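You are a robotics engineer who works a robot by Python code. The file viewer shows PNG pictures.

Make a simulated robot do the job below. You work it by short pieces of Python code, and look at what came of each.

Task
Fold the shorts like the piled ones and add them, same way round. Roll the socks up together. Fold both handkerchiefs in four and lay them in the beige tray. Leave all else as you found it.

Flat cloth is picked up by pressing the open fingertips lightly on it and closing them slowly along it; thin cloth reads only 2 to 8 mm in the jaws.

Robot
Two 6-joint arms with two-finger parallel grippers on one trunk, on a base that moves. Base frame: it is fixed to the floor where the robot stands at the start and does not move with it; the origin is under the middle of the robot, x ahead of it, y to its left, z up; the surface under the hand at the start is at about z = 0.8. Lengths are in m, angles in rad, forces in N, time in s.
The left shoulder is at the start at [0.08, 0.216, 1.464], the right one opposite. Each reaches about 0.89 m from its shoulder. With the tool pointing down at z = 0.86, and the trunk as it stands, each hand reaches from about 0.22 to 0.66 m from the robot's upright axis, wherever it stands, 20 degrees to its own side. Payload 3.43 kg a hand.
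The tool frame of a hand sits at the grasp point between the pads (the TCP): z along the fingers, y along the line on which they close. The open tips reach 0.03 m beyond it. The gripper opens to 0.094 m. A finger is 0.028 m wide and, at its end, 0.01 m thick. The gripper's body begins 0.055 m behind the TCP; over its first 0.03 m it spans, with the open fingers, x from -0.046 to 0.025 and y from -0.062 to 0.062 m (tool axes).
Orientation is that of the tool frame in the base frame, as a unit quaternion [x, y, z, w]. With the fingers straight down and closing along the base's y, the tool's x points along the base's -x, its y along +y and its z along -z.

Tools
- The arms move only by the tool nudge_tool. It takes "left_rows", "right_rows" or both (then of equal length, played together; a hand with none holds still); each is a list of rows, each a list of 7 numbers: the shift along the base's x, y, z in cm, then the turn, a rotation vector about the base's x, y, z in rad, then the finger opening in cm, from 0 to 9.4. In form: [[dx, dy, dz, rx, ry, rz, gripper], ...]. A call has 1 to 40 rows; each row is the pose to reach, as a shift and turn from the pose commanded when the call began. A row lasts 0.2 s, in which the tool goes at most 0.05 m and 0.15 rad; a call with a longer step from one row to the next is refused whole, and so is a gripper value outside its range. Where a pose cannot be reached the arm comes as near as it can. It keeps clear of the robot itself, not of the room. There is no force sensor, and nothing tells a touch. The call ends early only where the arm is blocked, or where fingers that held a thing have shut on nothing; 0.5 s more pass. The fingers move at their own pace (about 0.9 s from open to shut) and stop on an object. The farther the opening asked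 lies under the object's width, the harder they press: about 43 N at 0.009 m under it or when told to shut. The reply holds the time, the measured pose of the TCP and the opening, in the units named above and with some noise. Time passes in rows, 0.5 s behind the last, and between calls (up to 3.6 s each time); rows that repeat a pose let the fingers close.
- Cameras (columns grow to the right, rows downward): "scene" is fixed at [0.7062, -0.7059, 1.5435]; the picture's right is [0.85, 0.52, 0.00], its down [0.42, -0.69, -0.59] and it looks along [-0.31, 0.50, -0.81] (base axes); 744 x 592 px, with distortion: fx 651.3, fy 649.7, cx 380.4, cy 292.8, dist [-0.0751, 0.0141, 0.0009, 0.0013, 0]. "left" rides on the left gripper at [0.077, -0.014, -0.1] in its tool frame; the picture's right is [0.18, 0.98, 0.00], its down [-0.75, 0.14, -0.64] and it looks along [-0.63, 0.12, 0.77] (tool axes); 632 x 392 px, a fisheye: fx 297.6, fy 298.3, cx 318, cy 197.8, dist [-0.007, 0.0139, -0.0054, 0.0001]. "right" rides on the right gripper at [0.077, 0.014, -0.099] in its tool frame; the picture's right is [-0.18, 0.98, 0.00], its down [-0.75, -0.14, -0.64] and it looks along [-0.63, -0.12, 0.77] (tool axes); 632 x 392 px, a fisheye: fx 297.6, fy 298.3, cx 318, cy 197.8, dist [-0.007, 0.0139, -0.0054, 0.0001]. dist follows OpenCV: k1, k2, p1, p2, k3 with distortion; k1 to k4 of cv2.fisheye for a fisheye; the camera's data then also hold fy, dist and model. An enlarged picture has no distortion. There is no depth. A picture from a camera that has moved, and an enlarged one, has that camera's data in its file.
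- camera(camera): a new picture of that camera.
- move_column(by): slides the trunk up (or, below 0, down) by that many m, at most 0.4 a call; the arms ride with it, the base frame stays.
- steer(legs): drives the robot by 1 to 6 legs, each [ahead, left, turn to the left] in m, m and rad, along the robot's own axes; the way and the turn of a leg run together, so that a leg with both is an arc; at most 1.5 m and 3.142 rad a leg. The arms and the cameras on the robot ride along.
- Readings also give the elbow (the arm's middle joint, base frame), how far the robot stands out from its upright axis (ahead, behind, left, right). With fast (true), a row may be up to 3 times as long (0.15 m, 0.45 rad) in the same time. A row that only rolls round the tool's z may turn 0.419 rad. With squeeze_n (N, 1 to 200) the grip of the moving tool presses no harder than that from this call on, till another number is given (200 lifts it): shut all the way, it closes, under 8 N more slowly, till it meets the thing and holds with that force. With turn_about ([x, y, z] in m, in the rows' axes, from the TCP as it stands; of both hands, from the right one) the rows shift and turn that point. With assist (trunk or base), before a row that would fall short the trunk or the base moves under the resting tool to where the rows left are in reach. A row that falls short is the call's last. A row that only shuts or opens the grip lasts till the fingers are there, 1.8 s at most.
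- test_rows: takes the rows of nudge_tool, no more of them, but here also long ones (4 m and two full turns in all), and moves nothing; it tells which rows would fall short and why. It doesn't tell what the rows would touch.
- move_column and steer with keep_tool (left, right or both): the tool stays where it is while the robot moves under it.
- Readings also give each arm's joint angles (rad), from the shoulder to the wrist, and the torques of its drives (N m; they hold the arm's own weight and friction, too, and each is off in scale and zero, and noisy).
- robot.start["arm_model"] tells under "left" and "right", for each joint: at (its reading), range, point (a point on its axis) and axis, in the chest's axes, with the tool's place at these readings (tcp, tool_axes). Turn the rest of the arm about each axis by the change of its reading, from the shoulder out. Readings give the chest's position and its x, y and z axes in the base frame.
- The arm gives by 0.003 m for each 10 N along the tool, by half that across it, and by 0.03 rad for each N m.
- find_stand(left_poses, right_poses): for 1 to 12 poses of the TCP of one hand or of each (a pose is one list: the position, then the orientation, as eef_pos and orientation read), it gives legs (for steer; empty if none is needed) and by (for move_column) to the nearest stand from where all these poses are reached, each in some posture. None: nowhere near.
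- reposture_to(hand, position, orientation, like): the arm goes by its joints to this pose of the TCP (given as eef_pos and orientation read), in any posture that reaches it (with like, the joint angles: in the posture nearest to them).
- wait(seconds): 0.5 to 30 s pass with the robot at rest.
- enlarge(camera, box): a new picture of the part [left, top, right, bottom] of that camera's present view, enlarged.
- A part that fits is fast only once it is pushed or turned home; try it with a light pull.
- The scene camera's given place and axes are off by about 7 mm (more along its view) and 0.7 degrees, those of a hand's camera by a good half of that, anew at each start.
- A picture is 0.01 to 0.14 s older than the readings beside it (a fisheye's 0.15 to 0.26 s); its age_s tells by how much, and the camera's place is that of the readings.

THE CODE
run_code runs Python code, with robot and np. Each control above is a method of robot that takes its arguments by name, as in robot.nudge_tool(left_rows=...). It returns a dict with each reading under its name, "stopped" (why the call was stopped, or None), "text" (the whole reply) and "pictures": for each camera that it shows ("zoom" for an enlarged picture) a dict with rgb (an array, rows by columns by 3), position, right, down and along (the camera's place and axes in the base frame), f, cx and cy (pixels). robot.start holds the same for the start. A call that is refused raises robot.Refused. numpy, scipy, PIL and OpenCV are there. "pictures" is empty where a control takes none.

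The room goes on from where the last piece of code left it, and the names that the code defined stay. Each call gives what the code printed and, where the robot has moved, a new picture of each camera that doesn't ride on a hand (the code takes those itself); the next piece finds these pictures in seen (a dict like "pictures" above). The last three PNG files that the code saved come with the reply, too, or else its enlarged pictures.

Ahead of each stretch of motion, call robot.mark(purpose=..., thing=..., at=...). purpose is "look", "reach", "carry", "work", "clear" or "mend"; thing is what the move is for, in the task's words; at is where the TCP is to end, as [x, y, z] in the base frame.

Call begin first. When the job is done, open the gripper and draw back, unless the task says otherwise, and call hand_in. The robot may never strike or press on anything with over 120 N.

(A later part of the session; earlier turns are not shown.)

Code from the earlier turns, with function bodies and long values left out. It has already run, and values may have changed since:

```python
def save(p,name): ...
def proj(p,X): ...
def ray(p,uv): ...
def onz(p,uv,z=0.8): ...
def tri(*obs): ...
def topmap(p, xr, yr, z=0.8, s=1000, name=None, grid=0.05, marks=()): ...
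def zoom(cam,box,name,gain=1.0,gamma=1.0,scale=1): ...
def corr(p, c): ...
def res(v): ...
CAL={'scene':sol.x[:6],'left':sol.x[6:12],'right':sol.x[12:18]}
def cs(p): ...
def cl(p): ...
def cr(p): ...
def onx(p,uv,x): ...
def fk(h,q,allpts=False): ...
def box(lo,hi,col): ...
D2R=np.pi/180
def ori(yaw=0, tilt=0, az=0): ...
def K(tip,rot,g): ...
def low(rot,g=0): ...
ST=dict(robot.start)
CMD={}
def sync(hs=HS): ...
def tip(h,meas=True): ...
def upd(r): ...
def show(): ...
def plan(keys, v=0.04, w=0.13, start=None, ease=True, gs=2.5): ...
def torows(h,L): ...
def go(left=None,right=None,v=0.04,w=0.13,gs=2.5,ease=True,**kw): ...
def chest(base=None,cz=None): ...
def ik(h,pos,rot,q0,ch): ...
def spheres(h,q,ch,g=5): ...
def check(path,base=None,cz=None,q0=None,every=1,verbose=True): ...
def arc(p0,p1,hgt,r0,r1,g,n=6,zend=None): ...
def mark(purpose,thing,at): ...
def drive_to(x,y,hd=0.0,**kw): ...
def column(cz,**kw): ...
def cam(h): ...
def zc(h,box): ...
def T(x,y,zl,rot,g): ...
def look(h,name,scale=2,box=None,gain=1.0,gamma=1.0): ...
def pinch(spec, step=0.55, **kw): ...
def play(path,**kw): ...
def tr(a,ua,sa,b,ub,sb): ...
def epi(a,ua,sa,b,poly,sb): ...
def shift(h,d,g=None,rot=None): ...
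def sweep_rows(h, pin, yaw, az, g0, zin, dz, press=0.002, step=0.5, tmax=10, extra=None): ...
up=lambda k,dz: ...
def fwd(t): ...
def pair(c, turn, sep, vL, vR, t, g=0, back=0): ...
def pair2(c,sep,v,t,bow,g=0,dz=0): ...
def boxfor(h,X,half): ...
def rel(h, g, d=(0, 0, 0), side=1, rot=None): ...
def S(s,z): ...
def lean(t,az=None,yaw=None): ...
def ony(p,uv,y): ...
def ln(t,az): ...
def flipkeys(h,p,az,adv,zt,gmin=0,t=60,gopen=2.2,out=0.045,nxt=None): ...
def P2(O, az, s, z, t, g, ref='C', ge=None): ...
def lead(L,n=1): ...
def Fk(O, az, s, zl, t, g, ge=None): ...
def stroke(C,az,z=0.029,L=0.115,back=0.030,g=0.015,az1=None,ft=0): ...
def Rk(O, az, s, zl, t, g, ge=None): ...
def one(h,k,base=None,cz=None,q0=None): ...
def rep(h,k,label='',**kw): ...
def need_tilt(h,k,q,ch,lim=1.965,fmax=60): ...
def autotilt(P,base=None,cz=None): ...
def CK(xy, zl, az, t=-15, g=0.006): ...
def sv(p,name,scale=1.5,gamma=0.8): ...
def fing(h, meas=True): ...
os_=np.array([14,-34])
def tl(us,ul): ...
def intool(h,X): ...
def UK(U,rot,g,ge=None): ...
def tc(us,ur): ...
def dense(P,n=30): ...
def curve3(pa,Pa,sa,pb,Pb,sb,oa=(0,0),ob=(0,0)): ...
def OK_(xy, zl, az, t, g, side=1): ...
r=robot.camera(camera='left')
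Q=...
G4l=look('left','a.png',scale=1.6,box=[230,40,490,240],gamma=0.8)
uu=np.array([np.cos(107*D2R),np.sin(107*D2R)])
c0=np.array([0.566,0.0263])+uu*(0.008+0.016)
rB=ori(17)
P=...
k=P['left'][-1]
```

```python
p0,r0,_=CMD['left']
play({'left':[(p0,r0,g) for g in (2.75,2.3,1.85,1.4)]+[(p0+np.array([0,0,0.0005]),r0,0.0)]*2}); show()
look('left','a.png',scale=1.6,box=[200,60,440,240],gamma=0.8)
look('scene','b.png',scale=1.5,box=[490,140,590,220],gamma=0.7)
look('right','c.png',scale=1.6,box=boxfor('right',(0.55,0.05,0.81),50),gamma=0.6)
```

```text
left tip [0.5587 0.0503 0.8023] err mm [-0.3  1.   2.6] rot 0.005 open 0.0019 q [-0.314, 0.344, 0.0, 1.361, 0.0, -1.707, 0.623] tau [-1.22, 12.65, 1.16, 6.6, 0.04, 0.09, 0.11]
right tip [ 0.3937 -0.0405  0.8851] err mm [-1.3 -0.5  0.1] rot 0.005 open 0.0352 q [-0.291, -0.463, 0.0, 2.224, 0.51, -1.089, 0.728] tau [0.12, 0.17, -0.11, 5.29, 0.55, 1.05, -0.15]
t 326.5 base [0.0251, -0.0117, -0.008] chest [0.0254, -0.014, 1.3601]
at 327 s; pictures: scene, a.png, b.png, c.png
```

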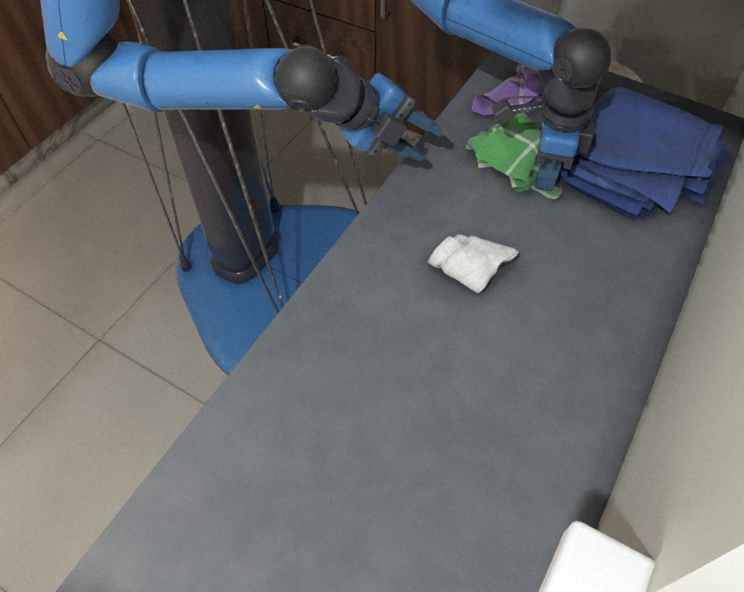

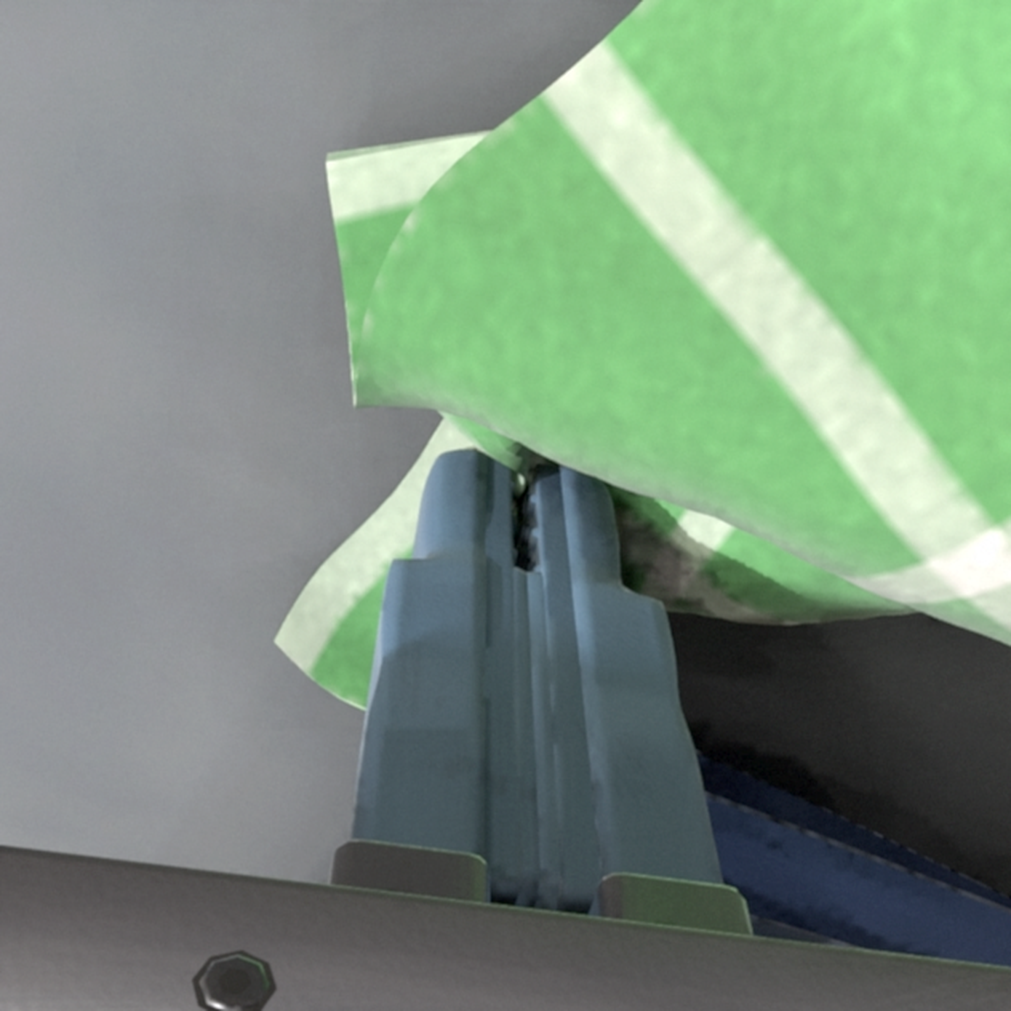

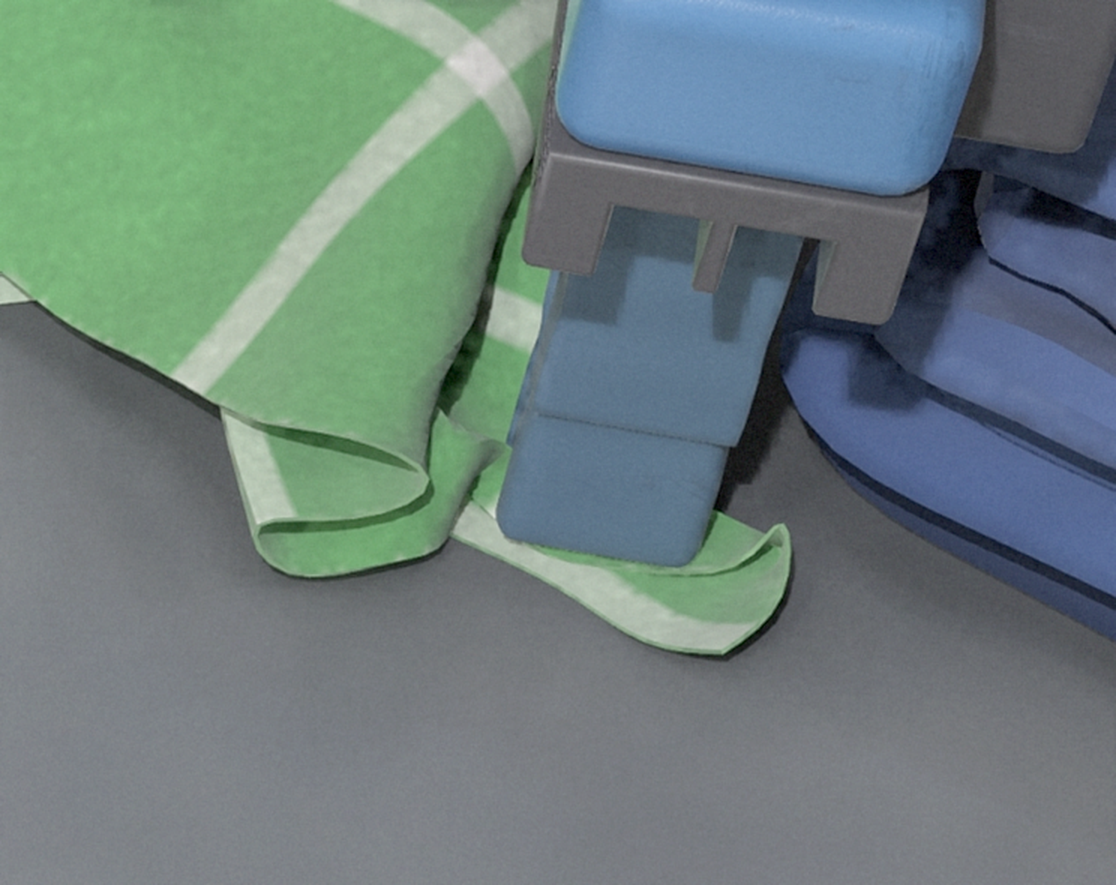

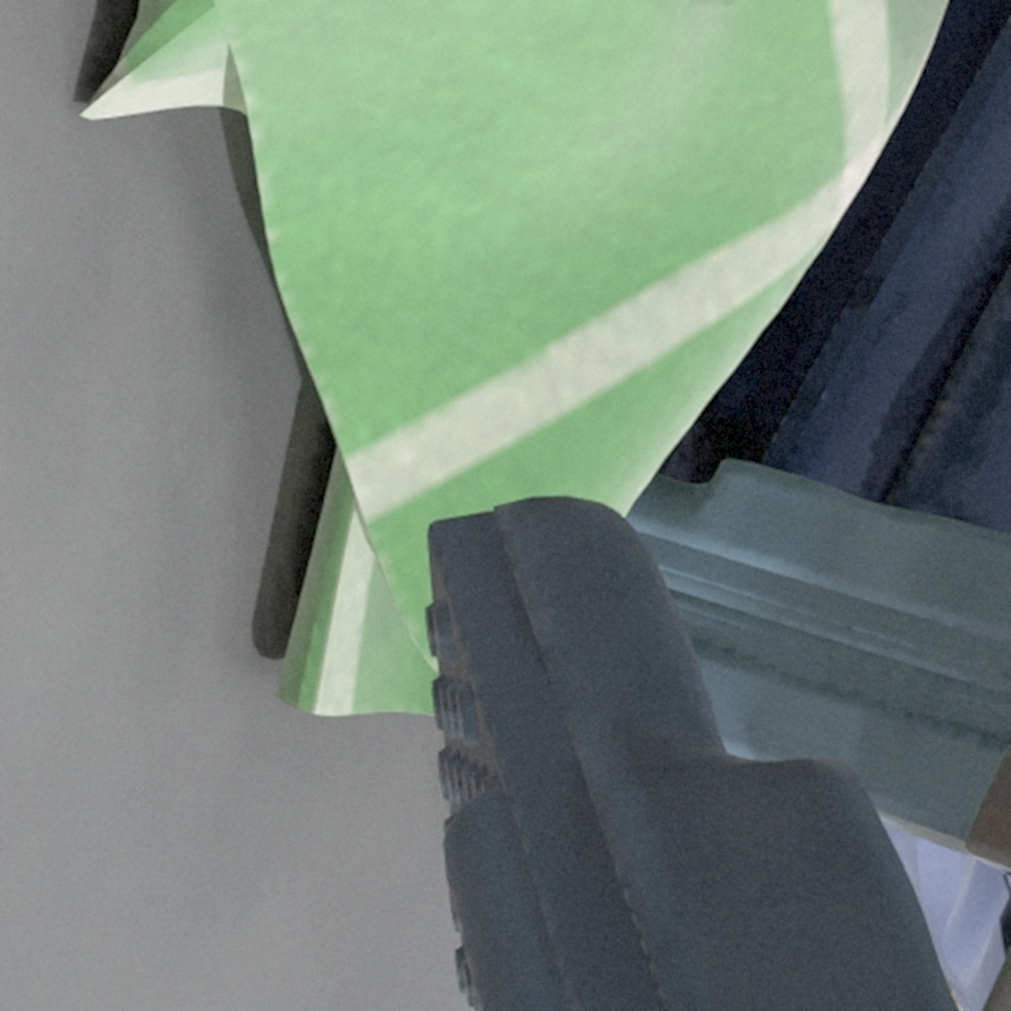

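```python
mark('work','green handkerchief',(0.50,0.02,1.17))
go(left=[K((0.552,0.044,0.83),ori(15,2,0),0),K((0.520,0.028,0.92),ori(6,12,0),0)],v=0.035)
show()
look('scene','b.png',scale=1.5,box=[440,70,600,230],gamma=0.7)
look('right','c.png',scale=1.6,box=[200,0,632,300],gamma=0.7)
```

```text
left tip [0.5185 0.0289 0.9199] err mm [-1.5  0.9 -0.1] rot 0.009 open 0.0019 q [-0.435, 0.213, 0.0, 1.915, -0.096, -1.941, 0.513] tau [-0.65, 13.2, 1.26, 7.97, -0.1, 0.28, 0.15]
right tip [ 0.3939 -0.0406  0.885 ] err mm [-1.1 -0.6  0. ] rot 0.005 open 0.0352 q [-0.291, -0.463, 0.0, 2.224, 0.51, -1.089, 0.728] tau [-0.08, -0.02, -0.14, 5.23, 0.53, 1.05, -0.09]
t 328.0 base [0.0251, -0.0117, -0.008] chest [0.0257, -0.0141, 1.3601]
at 328 s; pictures: scene, b.png, c.png
```

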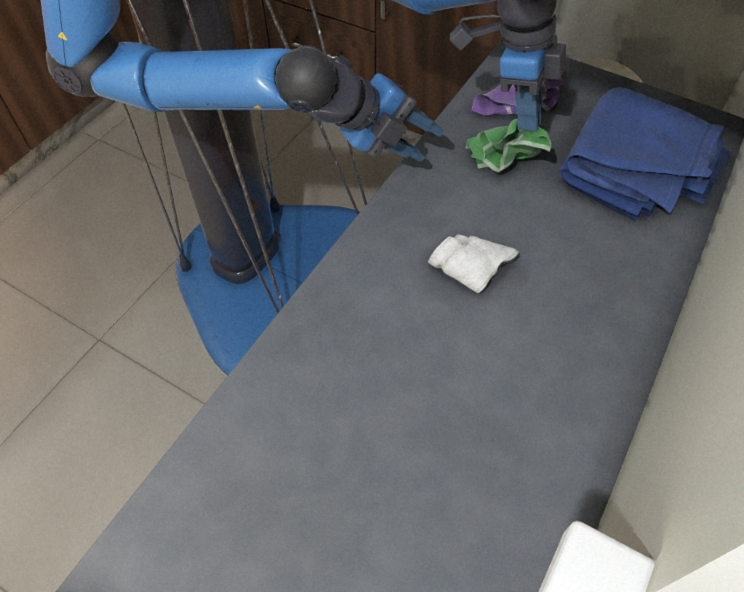

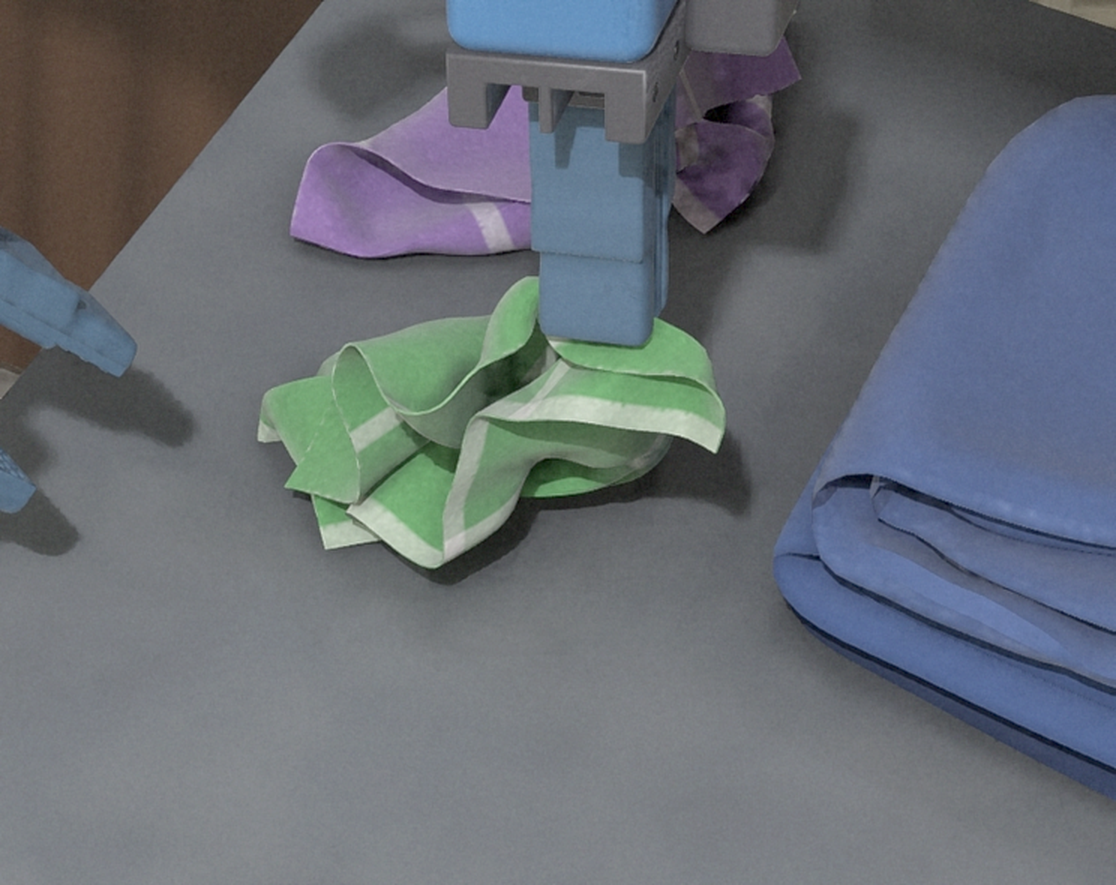

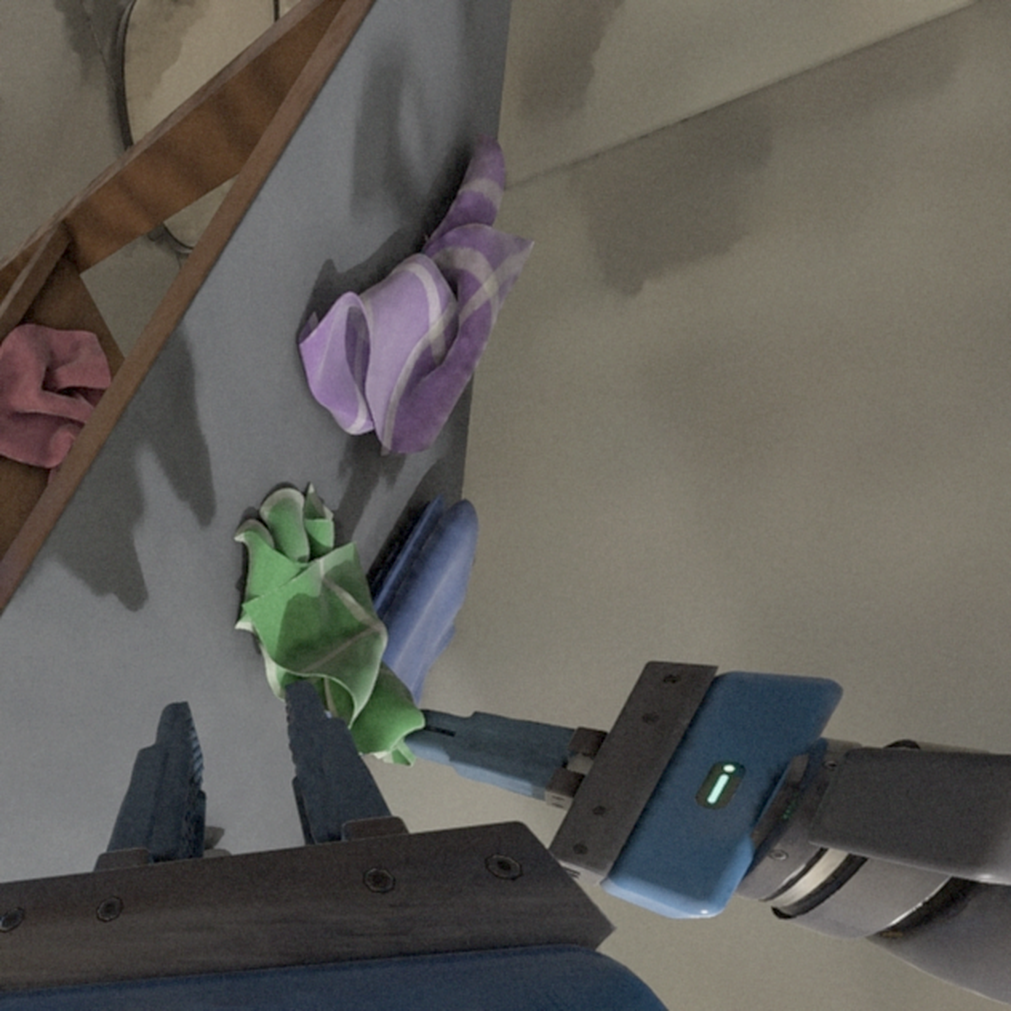

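```python
G5s=look('scene','b.png',scale=1.5,box=[500,110,570,170],gamma=0.7)
G5r=look('right','c.png',scale=1.6,box=[310,160,400,250],gamma=0.7)
G5l=look('left','a.png',scale=1.6,box=[170,40,450,290],gamma=0.7)
```

```text
at 328 s; pictures: b.png, c.png, a.png
```

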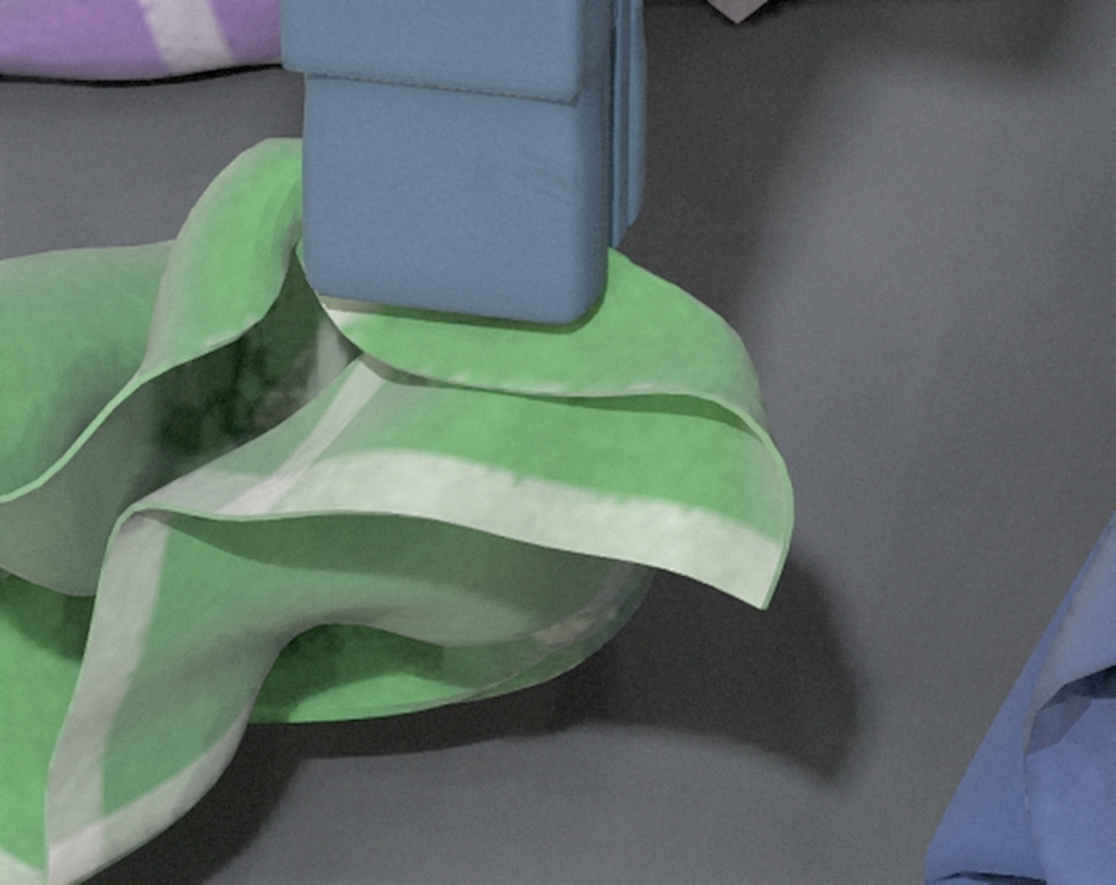

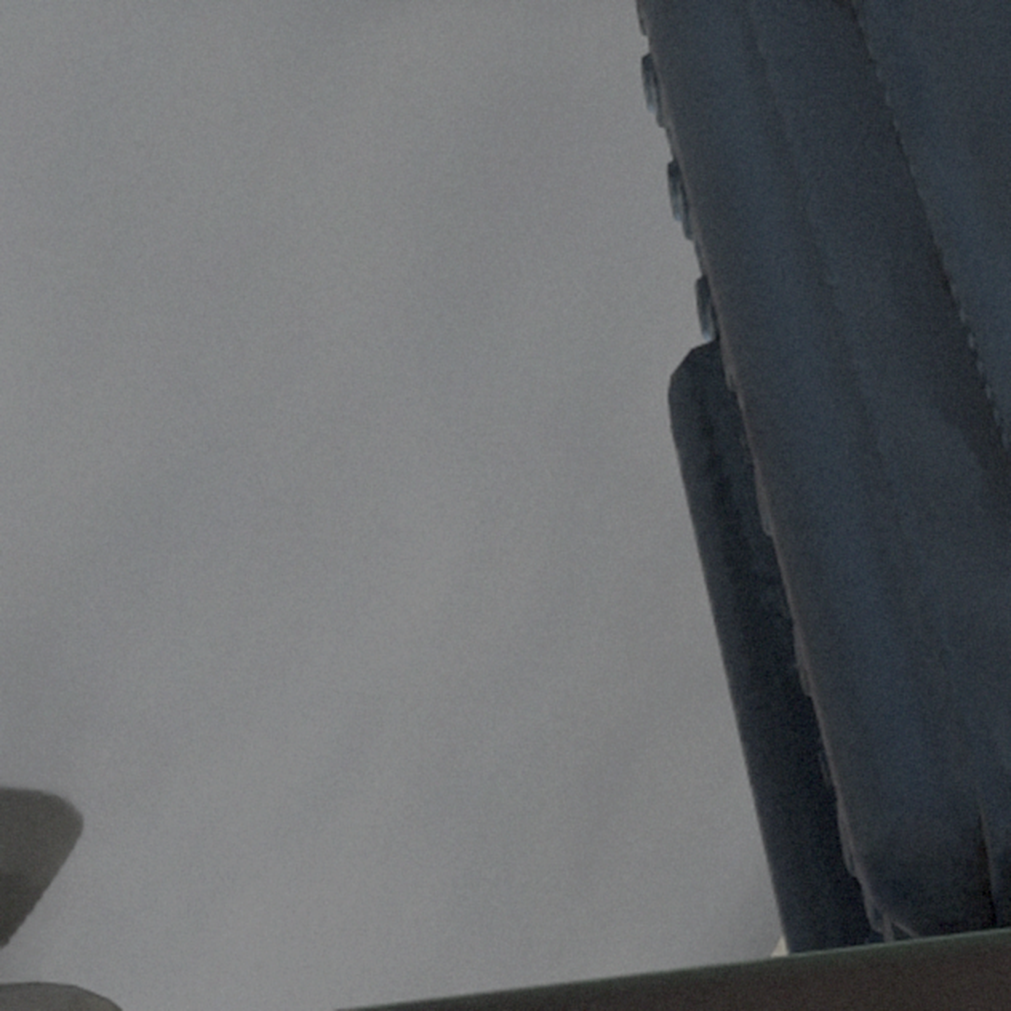

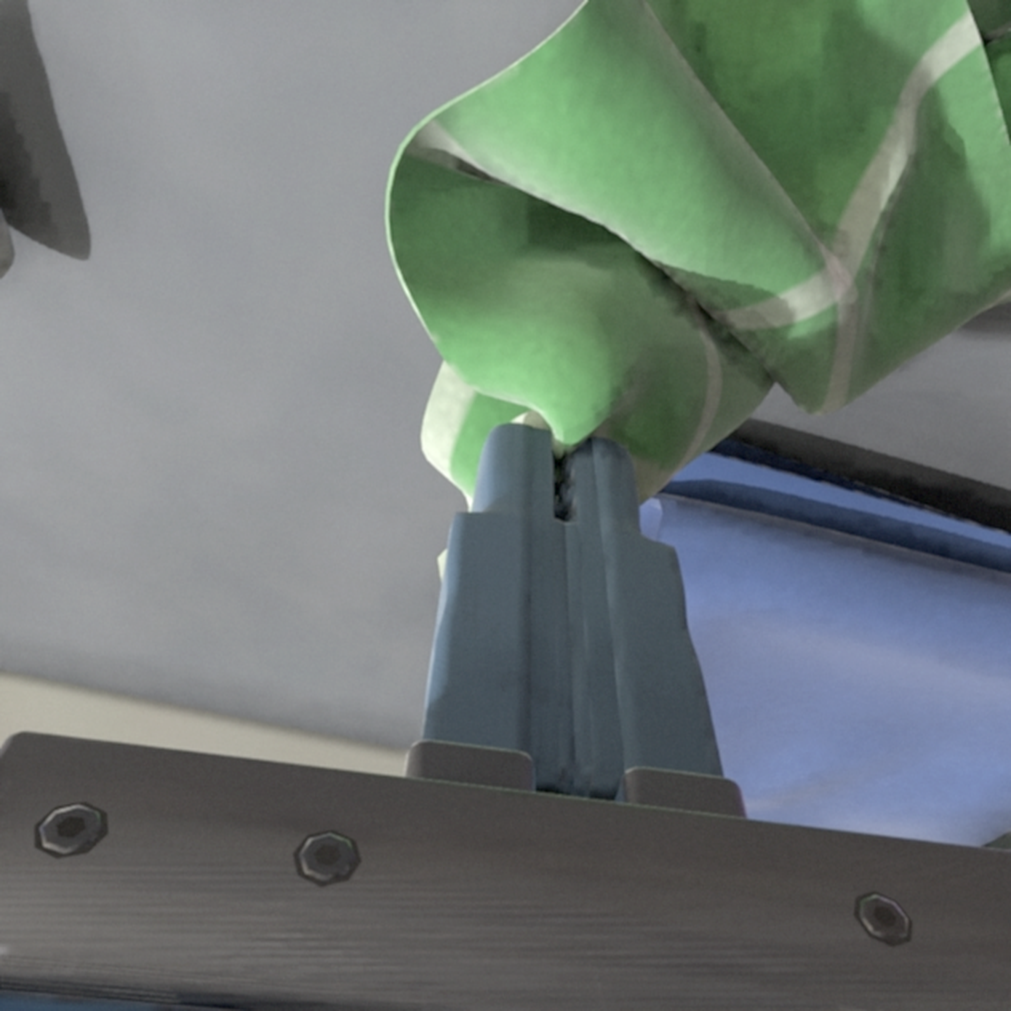

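```python
G5r=look('right','c.png',scale=1.6,box=boxfor('right',(0.545,0.01,0.90),35),gamma=0.7)
# scene offset from the left finger's visible corners
t=tip('left'); r=CMD['left'][1]
for sx in(1,-1): X=t+r.apply([sx*0.014,-0.009,0]); print(X.round(4),(proj(G5s,X)*1.5).round(0))
for sy in(1,-1): X=t+r.apply([0.014,sy*0.002,0]); print((proj(G5r,X)*1.6).round(0),(proj(G5l,X)*1.6).round(0))
os5=os_*2
print('B',tr(G5s,np.array((765,607))-os5,1.5,G5l,np.array((438,560))-(5,8),1.6))
print('edge',tr(G5s,np.array((135,512))-os5,1.5,G5l,np.array((445,365))-(5,8),1.6))
```

```text
[0.5058 0.0185 0.9172] [279. 363.]
[0.533  0.0215 0.923 ] [555. 397.]
[802. 136.] [567. 430.]
[773. 193.] [543. 425.]
B (array([0.5581, 0.0169, 0.9008]), np.float64(0.0014))
edge (array([0.5026, 0.0039, 0.9023]), np.float64(0.0062))
at 328 s; pictures: c.png
```

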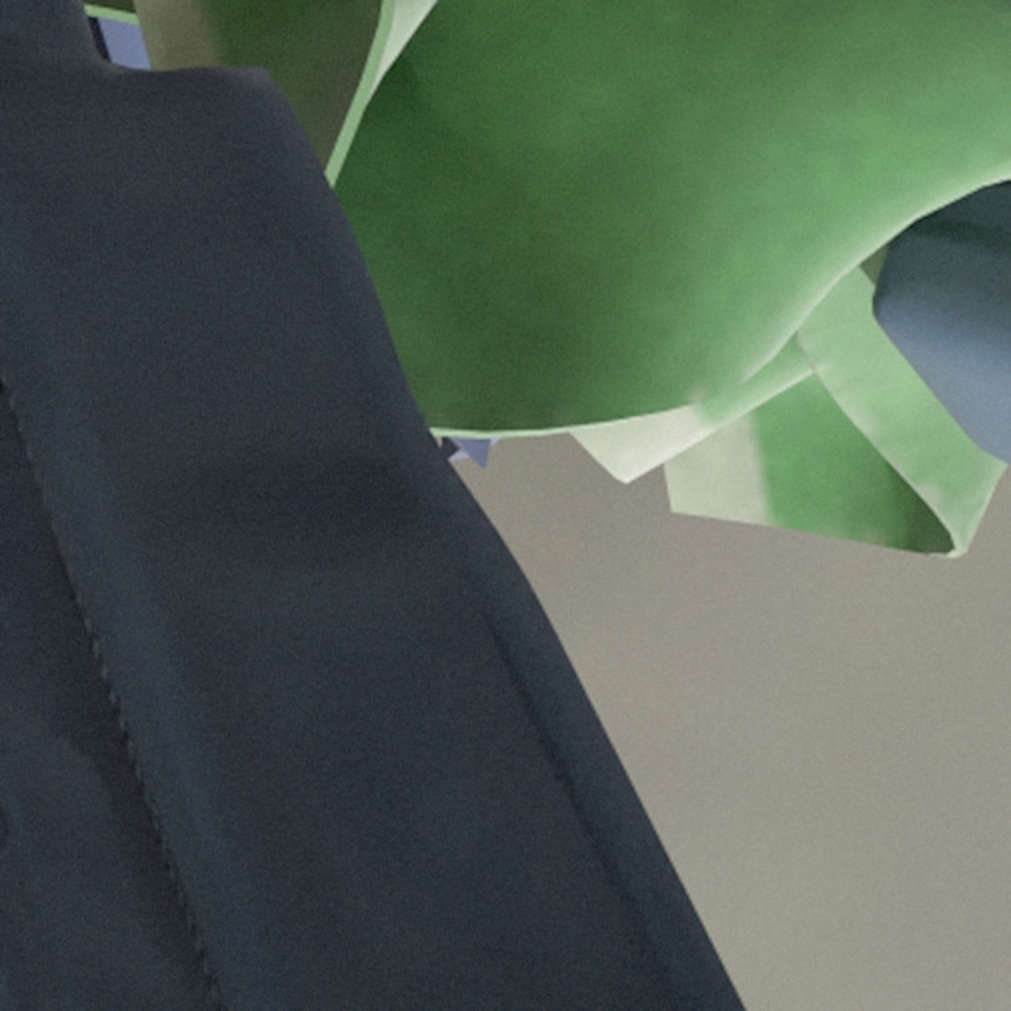

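```python
o_s=np.array([30,-75]); o_r=np.array([872-773,310-193])*0+np.array([80,60])
def tc(us,ur): return tr(G5s,np.array(us)-o_s,1.5,G5r,np.array(ur)-o_r,1.6)
print('B',tc((765,607),(672,511))); print('stripe inner',tc((783,548),(772,526))); print('loop',tc((765,430),(958,552))); print('edge bend',tc((130,514),(626,482)))
print('finger corner',tc((318,290),(875,305)))
print(np.round(G5r['position'],3))
```

```text
B (array([0.5584, 0.0212, 0.9   ]), np.float64(0.0017))
stripe inner (array([0.5582, 0.0227, 0.907 ]), np.float64(0.002))
loop (array([0.553 , 0.0236, 0.9201]), np.float64(0.0027))
edge bend (array([ 0.4995, -0.    ,  0.908 ]), np.float64(0.0072))
finger corner (array([0.5062, 0.0216, 0.9178]), np.float64(0.0023))
[ 0.274 -0.066  0.975]
at 328 s; pictures: none, as the robot has not moved
```

```python
column(1.49); show()
keys={'left':[K((0.50,0.03,1.13),ori(-5,28,0),0),K((0.485,0.04,1.19),ori(-10,42,0),0)],
      'right':[K((0.395,-0.075,1.01),ori(-25,50,55),3.6),K((0.40,-0.11,1.0),ori(-20,52,60),3.6)]}
P=plan(keys,v=0.035); check(P,every=2)
print(play(P)); show()
look('scene','b.png',scale=2)
look('right','c.png',scale=1.8)
look('left','a.png',scale=1.8)
```

```text
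left tip [0.5194 0.0289 1.0497] err mm [0. 0. 0.] rot 0.000 open 0.0019 q [-0.435, 0.215, 0.0, 1.913, -0.096, -1.943, 0.513] tau [-1.27, 12.87, 1.13, 8.27, -0.1, 0.16, 0.12]
right tip [ 0.3943 -0.0402  1.0141] err mm [0. 0. 0.] rot 0.000 open 0.0352 q [-0.291, -0.463, 0.0, 2.224, 0.508, -1.089, 0.73] tau [0.12, 0.15, -0.2, 5.55, 0.49, 0.9, -0.1]
t 330.5 base [0.0251, -0.0117, -0.008] chest [0.026, -0.0139, 1.4893]
 0 | l [-0.46  0.20  1.97 -0.13 -1.94  0.48] e0.000 wall0.278 sill0.56 tab0.339 | r [-0.24 -0.46  2.22  0.56 -1.11  0.65] e0.000 wall0.407 sill0.54 tab0.229 | gap 0.070
 2 | l [-0.53  0.14  2.20 -0.25 -1.94  0.34] e0.000 wall0.305 sill0.58 tab0.384 | r [-0.07 -0.47  2.20  0.69 -1.19  0.43] e0.000 wall0.407 sill0.52 tab0.224 | gap 0.114
 4 | l [-0.61  0.08  2.40 -0.39 -1.88  0.23] e0.000 wall0.320 sill0.62 tab0.407 | r [ 0.14 -0.43  2.13  0.83 -1.35  0.18] e0.000 wall0.405 sill0.49 tab0.213 | gap 0.165
 5 | l [-0.63  0.06  2.45 -0.43 -1.86  0.20] e0.000 wall0.324 sill0.62 tab0.412 | r [ 0.20 -0.41  2.11  0.86 -1.40  0.12] e0.000 wall0.403 sill0.48 tab0.209 | gap 0.182
True
left tip [0.4848 0.04   1.1906] err mm [-0.2  0.   0.6] rot 0.003 open 0.0019 q [-0.621, 0.056, 0.0, 2.463, -0.421, -1.864, 0.192] tau [-0.61, 7.86, 1.11, 6.51, -0.16, 0.92, 0.03]
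right tip [ 0.4001 -0.1104  1.0007] err mm [ 0.1 -0.4  0.7] rot 0.003 open 0.0352 q [0.19, -0.414, 0.0, 2.108, 0.862, -1.396, 0.126] tau [-0.23, 0.6, -0.14, 5.15, 0.93, 0.59, -0.12]
t 332.3 base [0.0251, -0.0117, -0.008] chest [0.0259, -0.014, 1.4893]
at 334 s; pictures: scene, b.png, c.png, a.png
```

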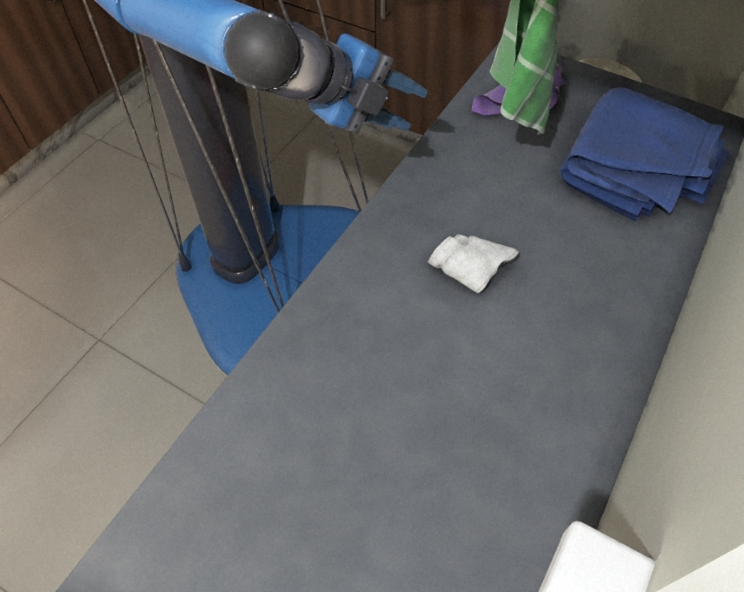

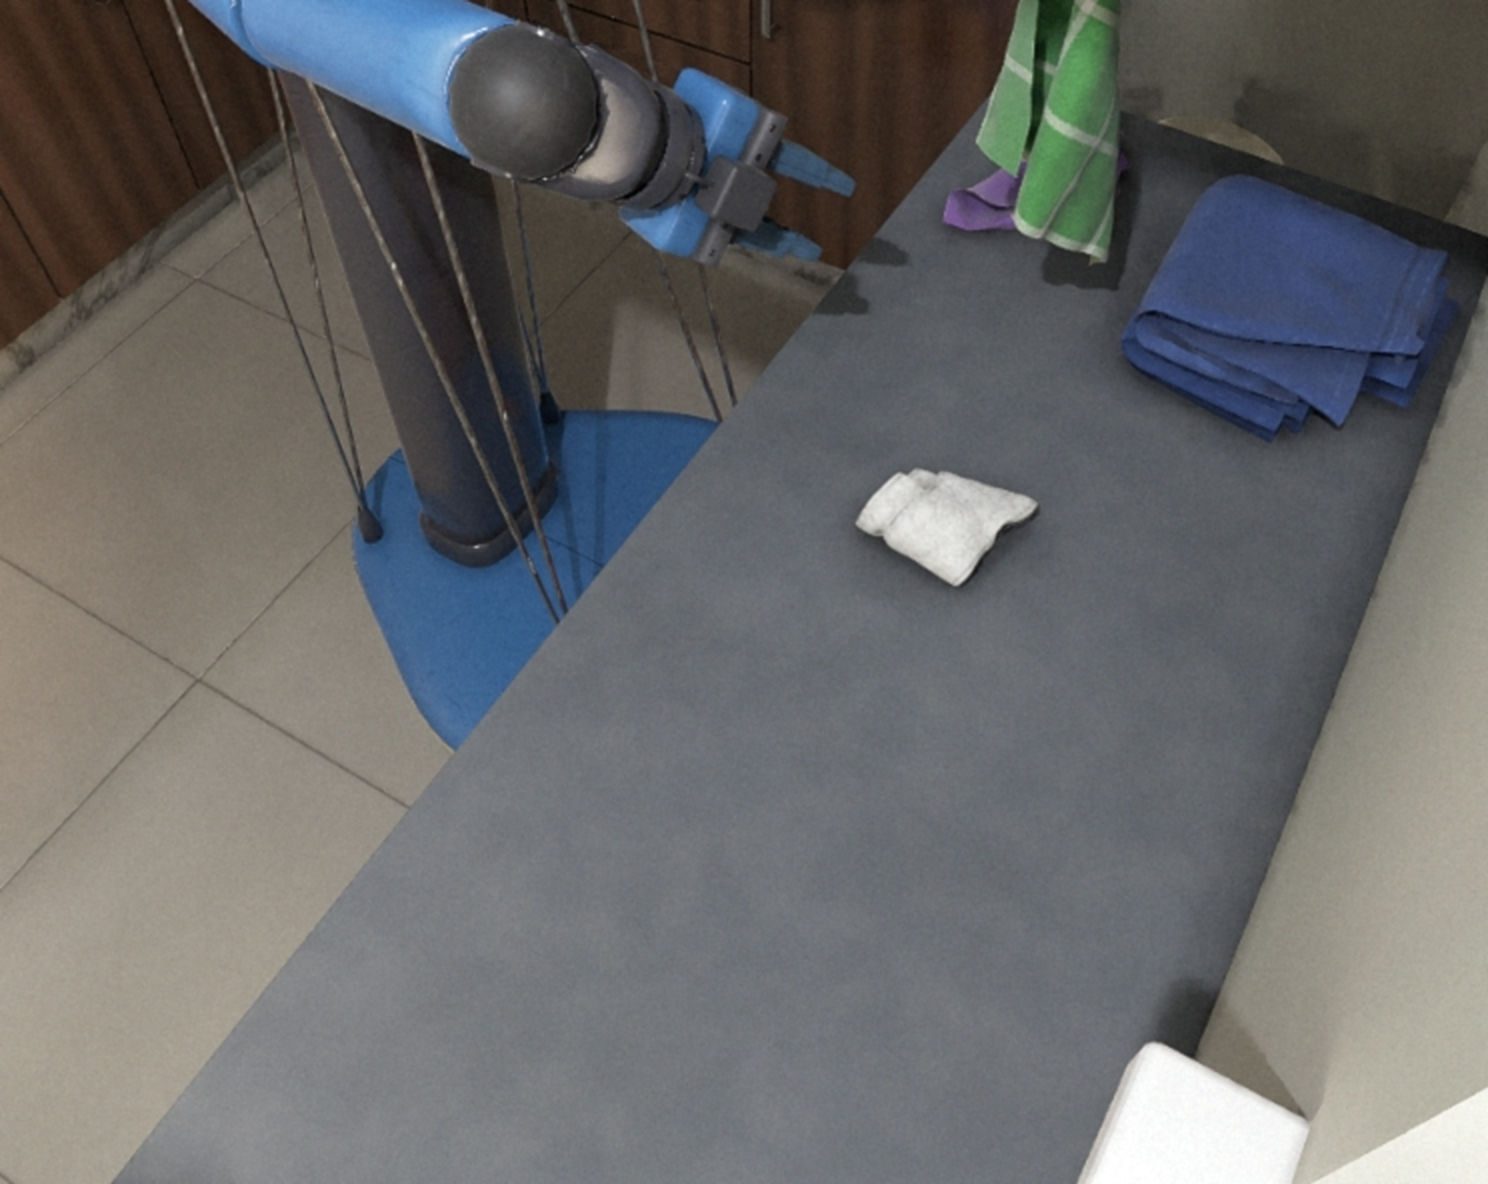

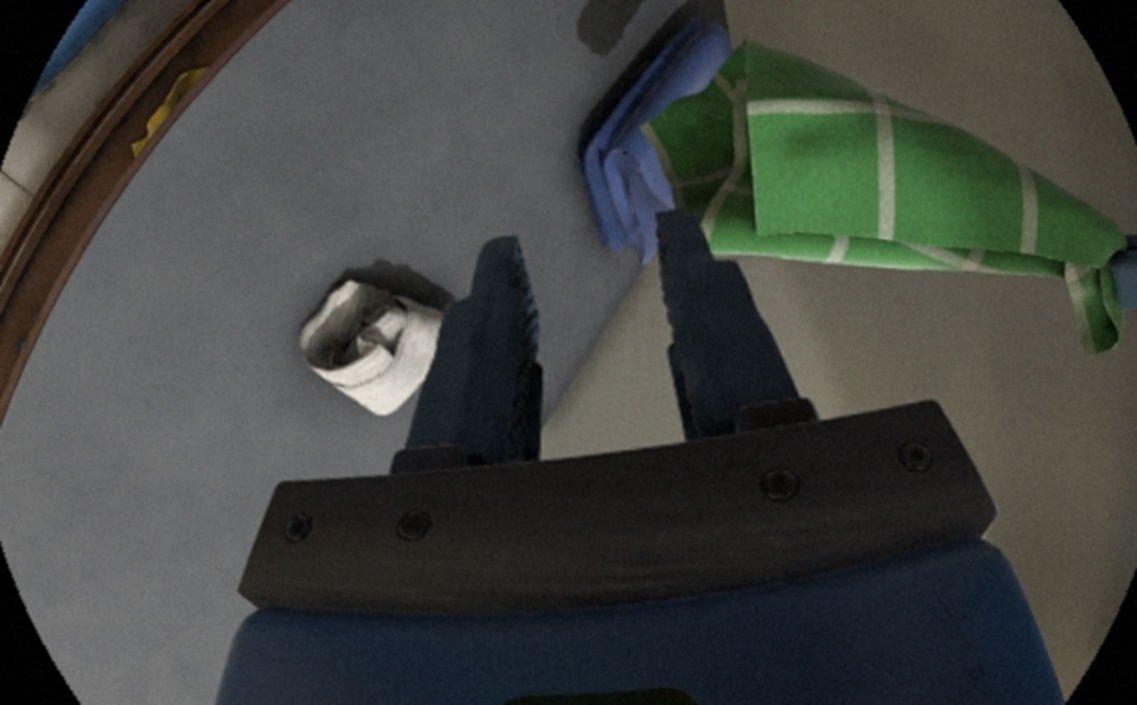

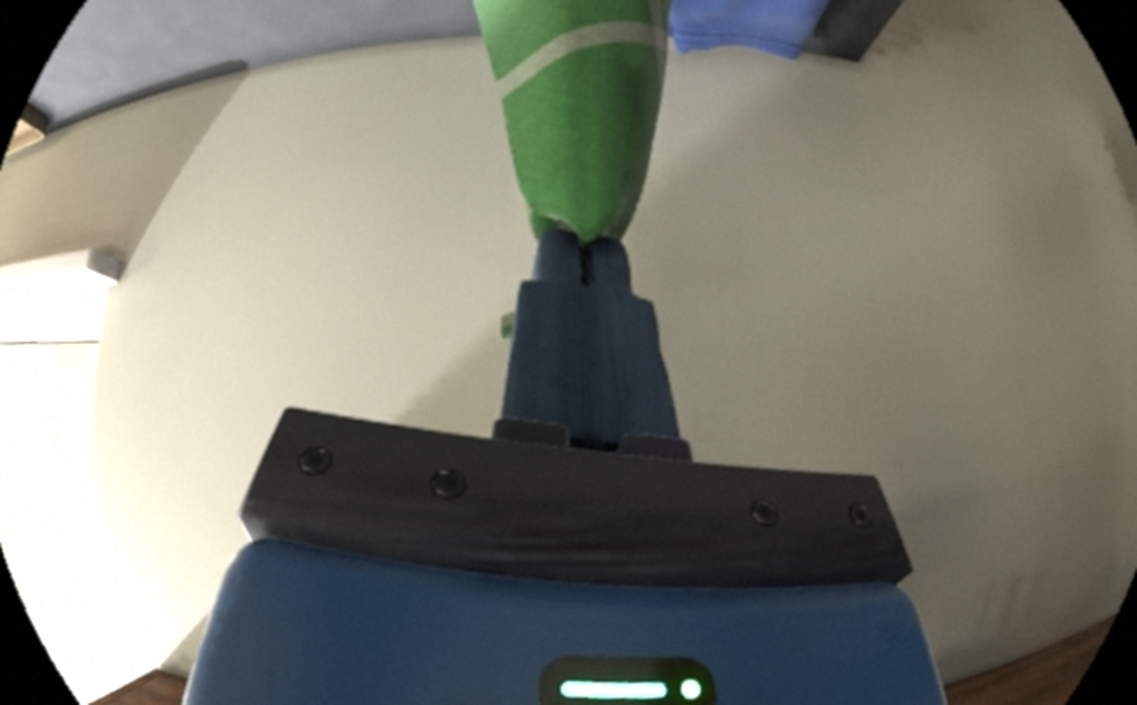

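```python
ps=cam('scene'); pr=cam('right')
print('A',tr(ps,(1018,177),2,pr,(755,233),1.8))
print('low',tr(ps,(1095,264),2,pr,(643,125),1.8), 'side',tr(ps,(1018,228),2,pr,(712,250),1.8))
print('AD1',tr(ps,(978,143),2,pr,(748,105),1.8))
print({k:ST[k] for k in ST if 'stand' in k or 'robot' in k})
```

```text
A (array([ 0.4927, -0.0148,  1.0135]), np.float64(0.0002))
low (array([0.5363, 0.0776, 0.8897]), np.float64(0.0018)) side (array([ 0.5041, -0.0282,  0.9908]), np.float64(0.0039))
AD1 (array([0.4476, 0.0247, 0.9976]), np.float64(0.001))
{'robot x, y, heading': [0.0251, -0.0117, -0.008], 'stands out': [0.47, 0.34, 0.32, 0.32]}
at 336 s; pictures: none, as the robot has not moved
```

```python
mark('carry','green handkerchief',(0.485,-0.42,1.2))
r=drive_to(0.025,-0.47,-0.008); print(r.get('stopped')); show()
G6s=look('scene','b.png',scale=2)
G6r=look('right','c.png',scale=1.8)
```

```text
None
left tip [ 0.4843 -0.4232  1.1903] err mm [0. 0. 0.] rot 0.000 open 0.0019 q [-0.627, 0.052, 0.0, 2.463, -0.429, -1.857, 0.194] tau [-0.7, 7.92, 0.76, 7.25, -0.11, 0.83, 0.09]
right tip [ 0.3989 -0.5734  1.0008] err mm [0. 0. 0.] rot 0.000 open 0.0352 q [0.187, -0.415, 0.0, 2.11, 0.86, -1.395, 0.129] tau [-0.2, 0.3, -0.13, 5.1, 0.89, 0.58, -0.11]
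t 339.4 base [0.0247, -0.4765, -0.015] chest [0.0253, -0.4753, 1.4893]
at 341 s; pictures: scene, b.png, c.png
```

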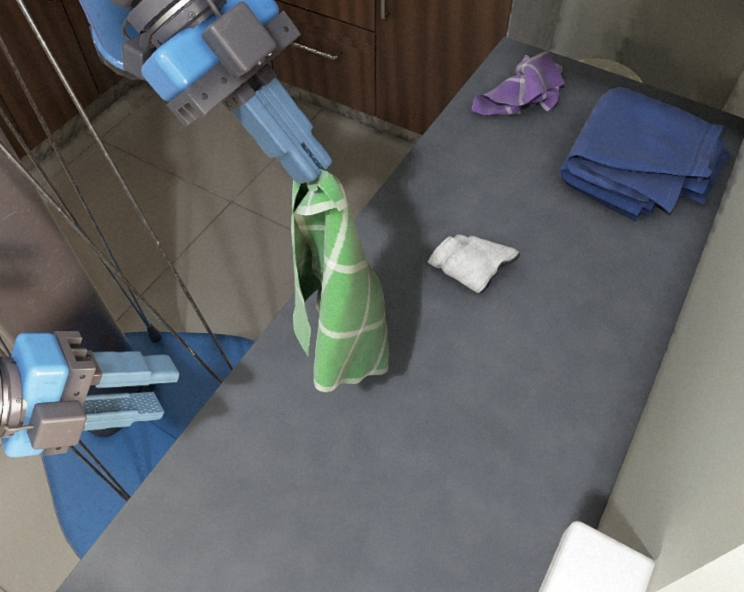

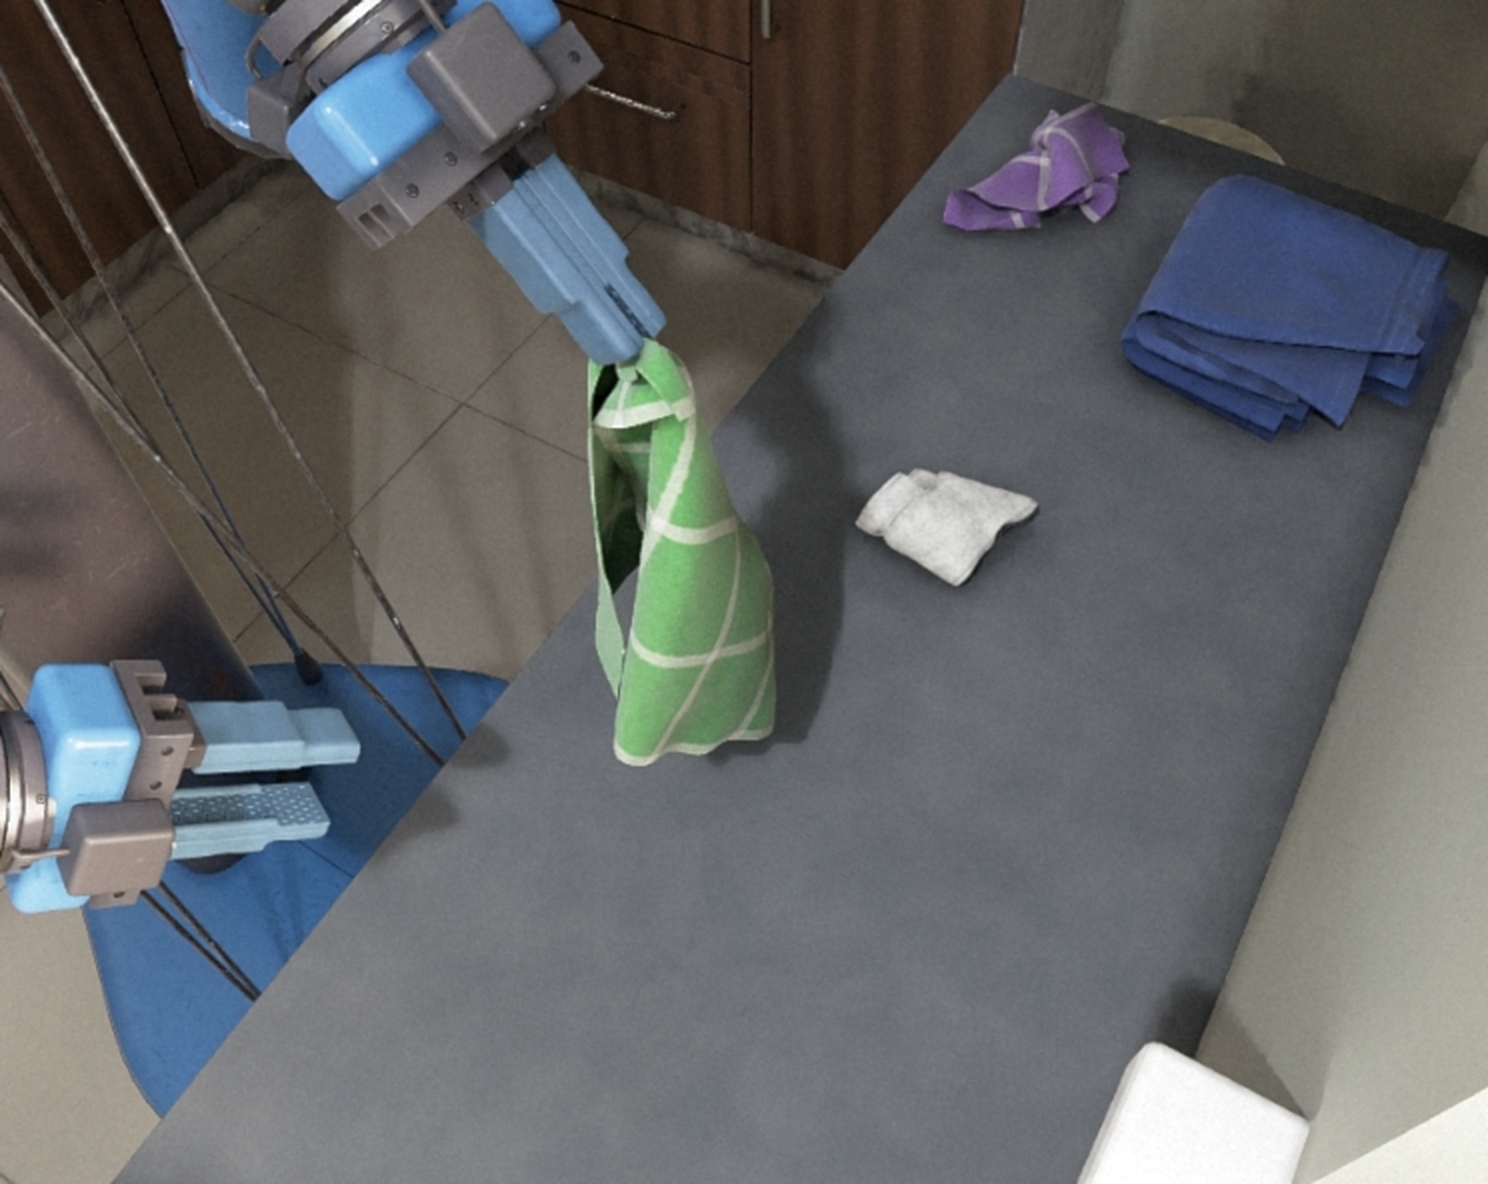

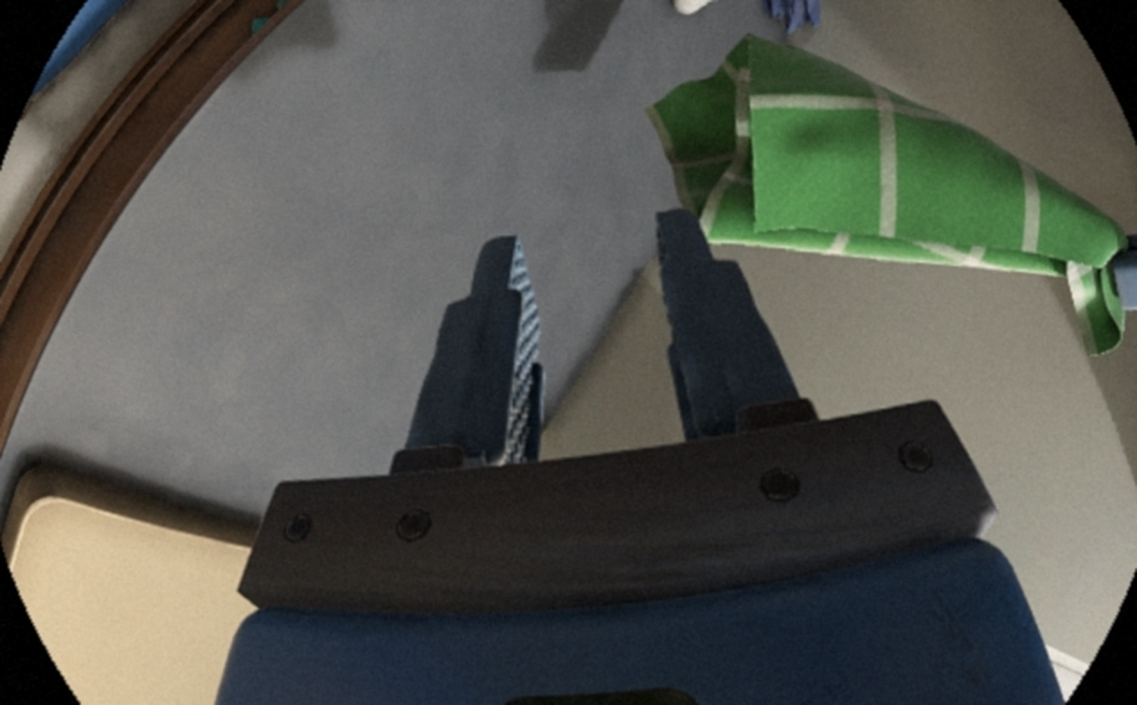

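```python
print(CAL)
G6s=look('scene','b.png',scale=1.5,box=[250,140,430,420],gamma=0.8)
G6r=look('right','c.png',scale=1.6,box=[260,10,540,210],gamma=0.7)
for h,pp,s in (('left',G6s,1.5),('right',G6r,1.6)):
    t=tip(h); r=CMD[h][1]; g=ST[h+'_opening']+0.003
    for sx in(1,-1):
        for sy in(1,-1): print(h,sx,sy,(proj(pp,t+r.apply([sx*0.014,sy*g/2,0]))*s).round(0))
```

```text
{'scene': array([ 0.0012, -0.0003, -0.0035, -0.0148,  0.0118,  0.0074]), 'left': array([-0.0008,  0.0001,  0.0009,  0.0023, -0.0002, -0.0016]), 'right': array([ 0.0004, -0.0008, -0.0011, -0.0003,  0.0056, -0.0003])}
left 1 1 [469. 125.]
left 1 -1 [456. 137.]
left -1 1 [522. 113.]
left -1 -1 [508. 126.]
right 1 1 [258. 641.]
right 1 -1 [ 61. 675.]
right -1 1 [272. 763.]
right -1 -1 [ 97. 790.]
at 343 s; pictures: b.png, c.png
```

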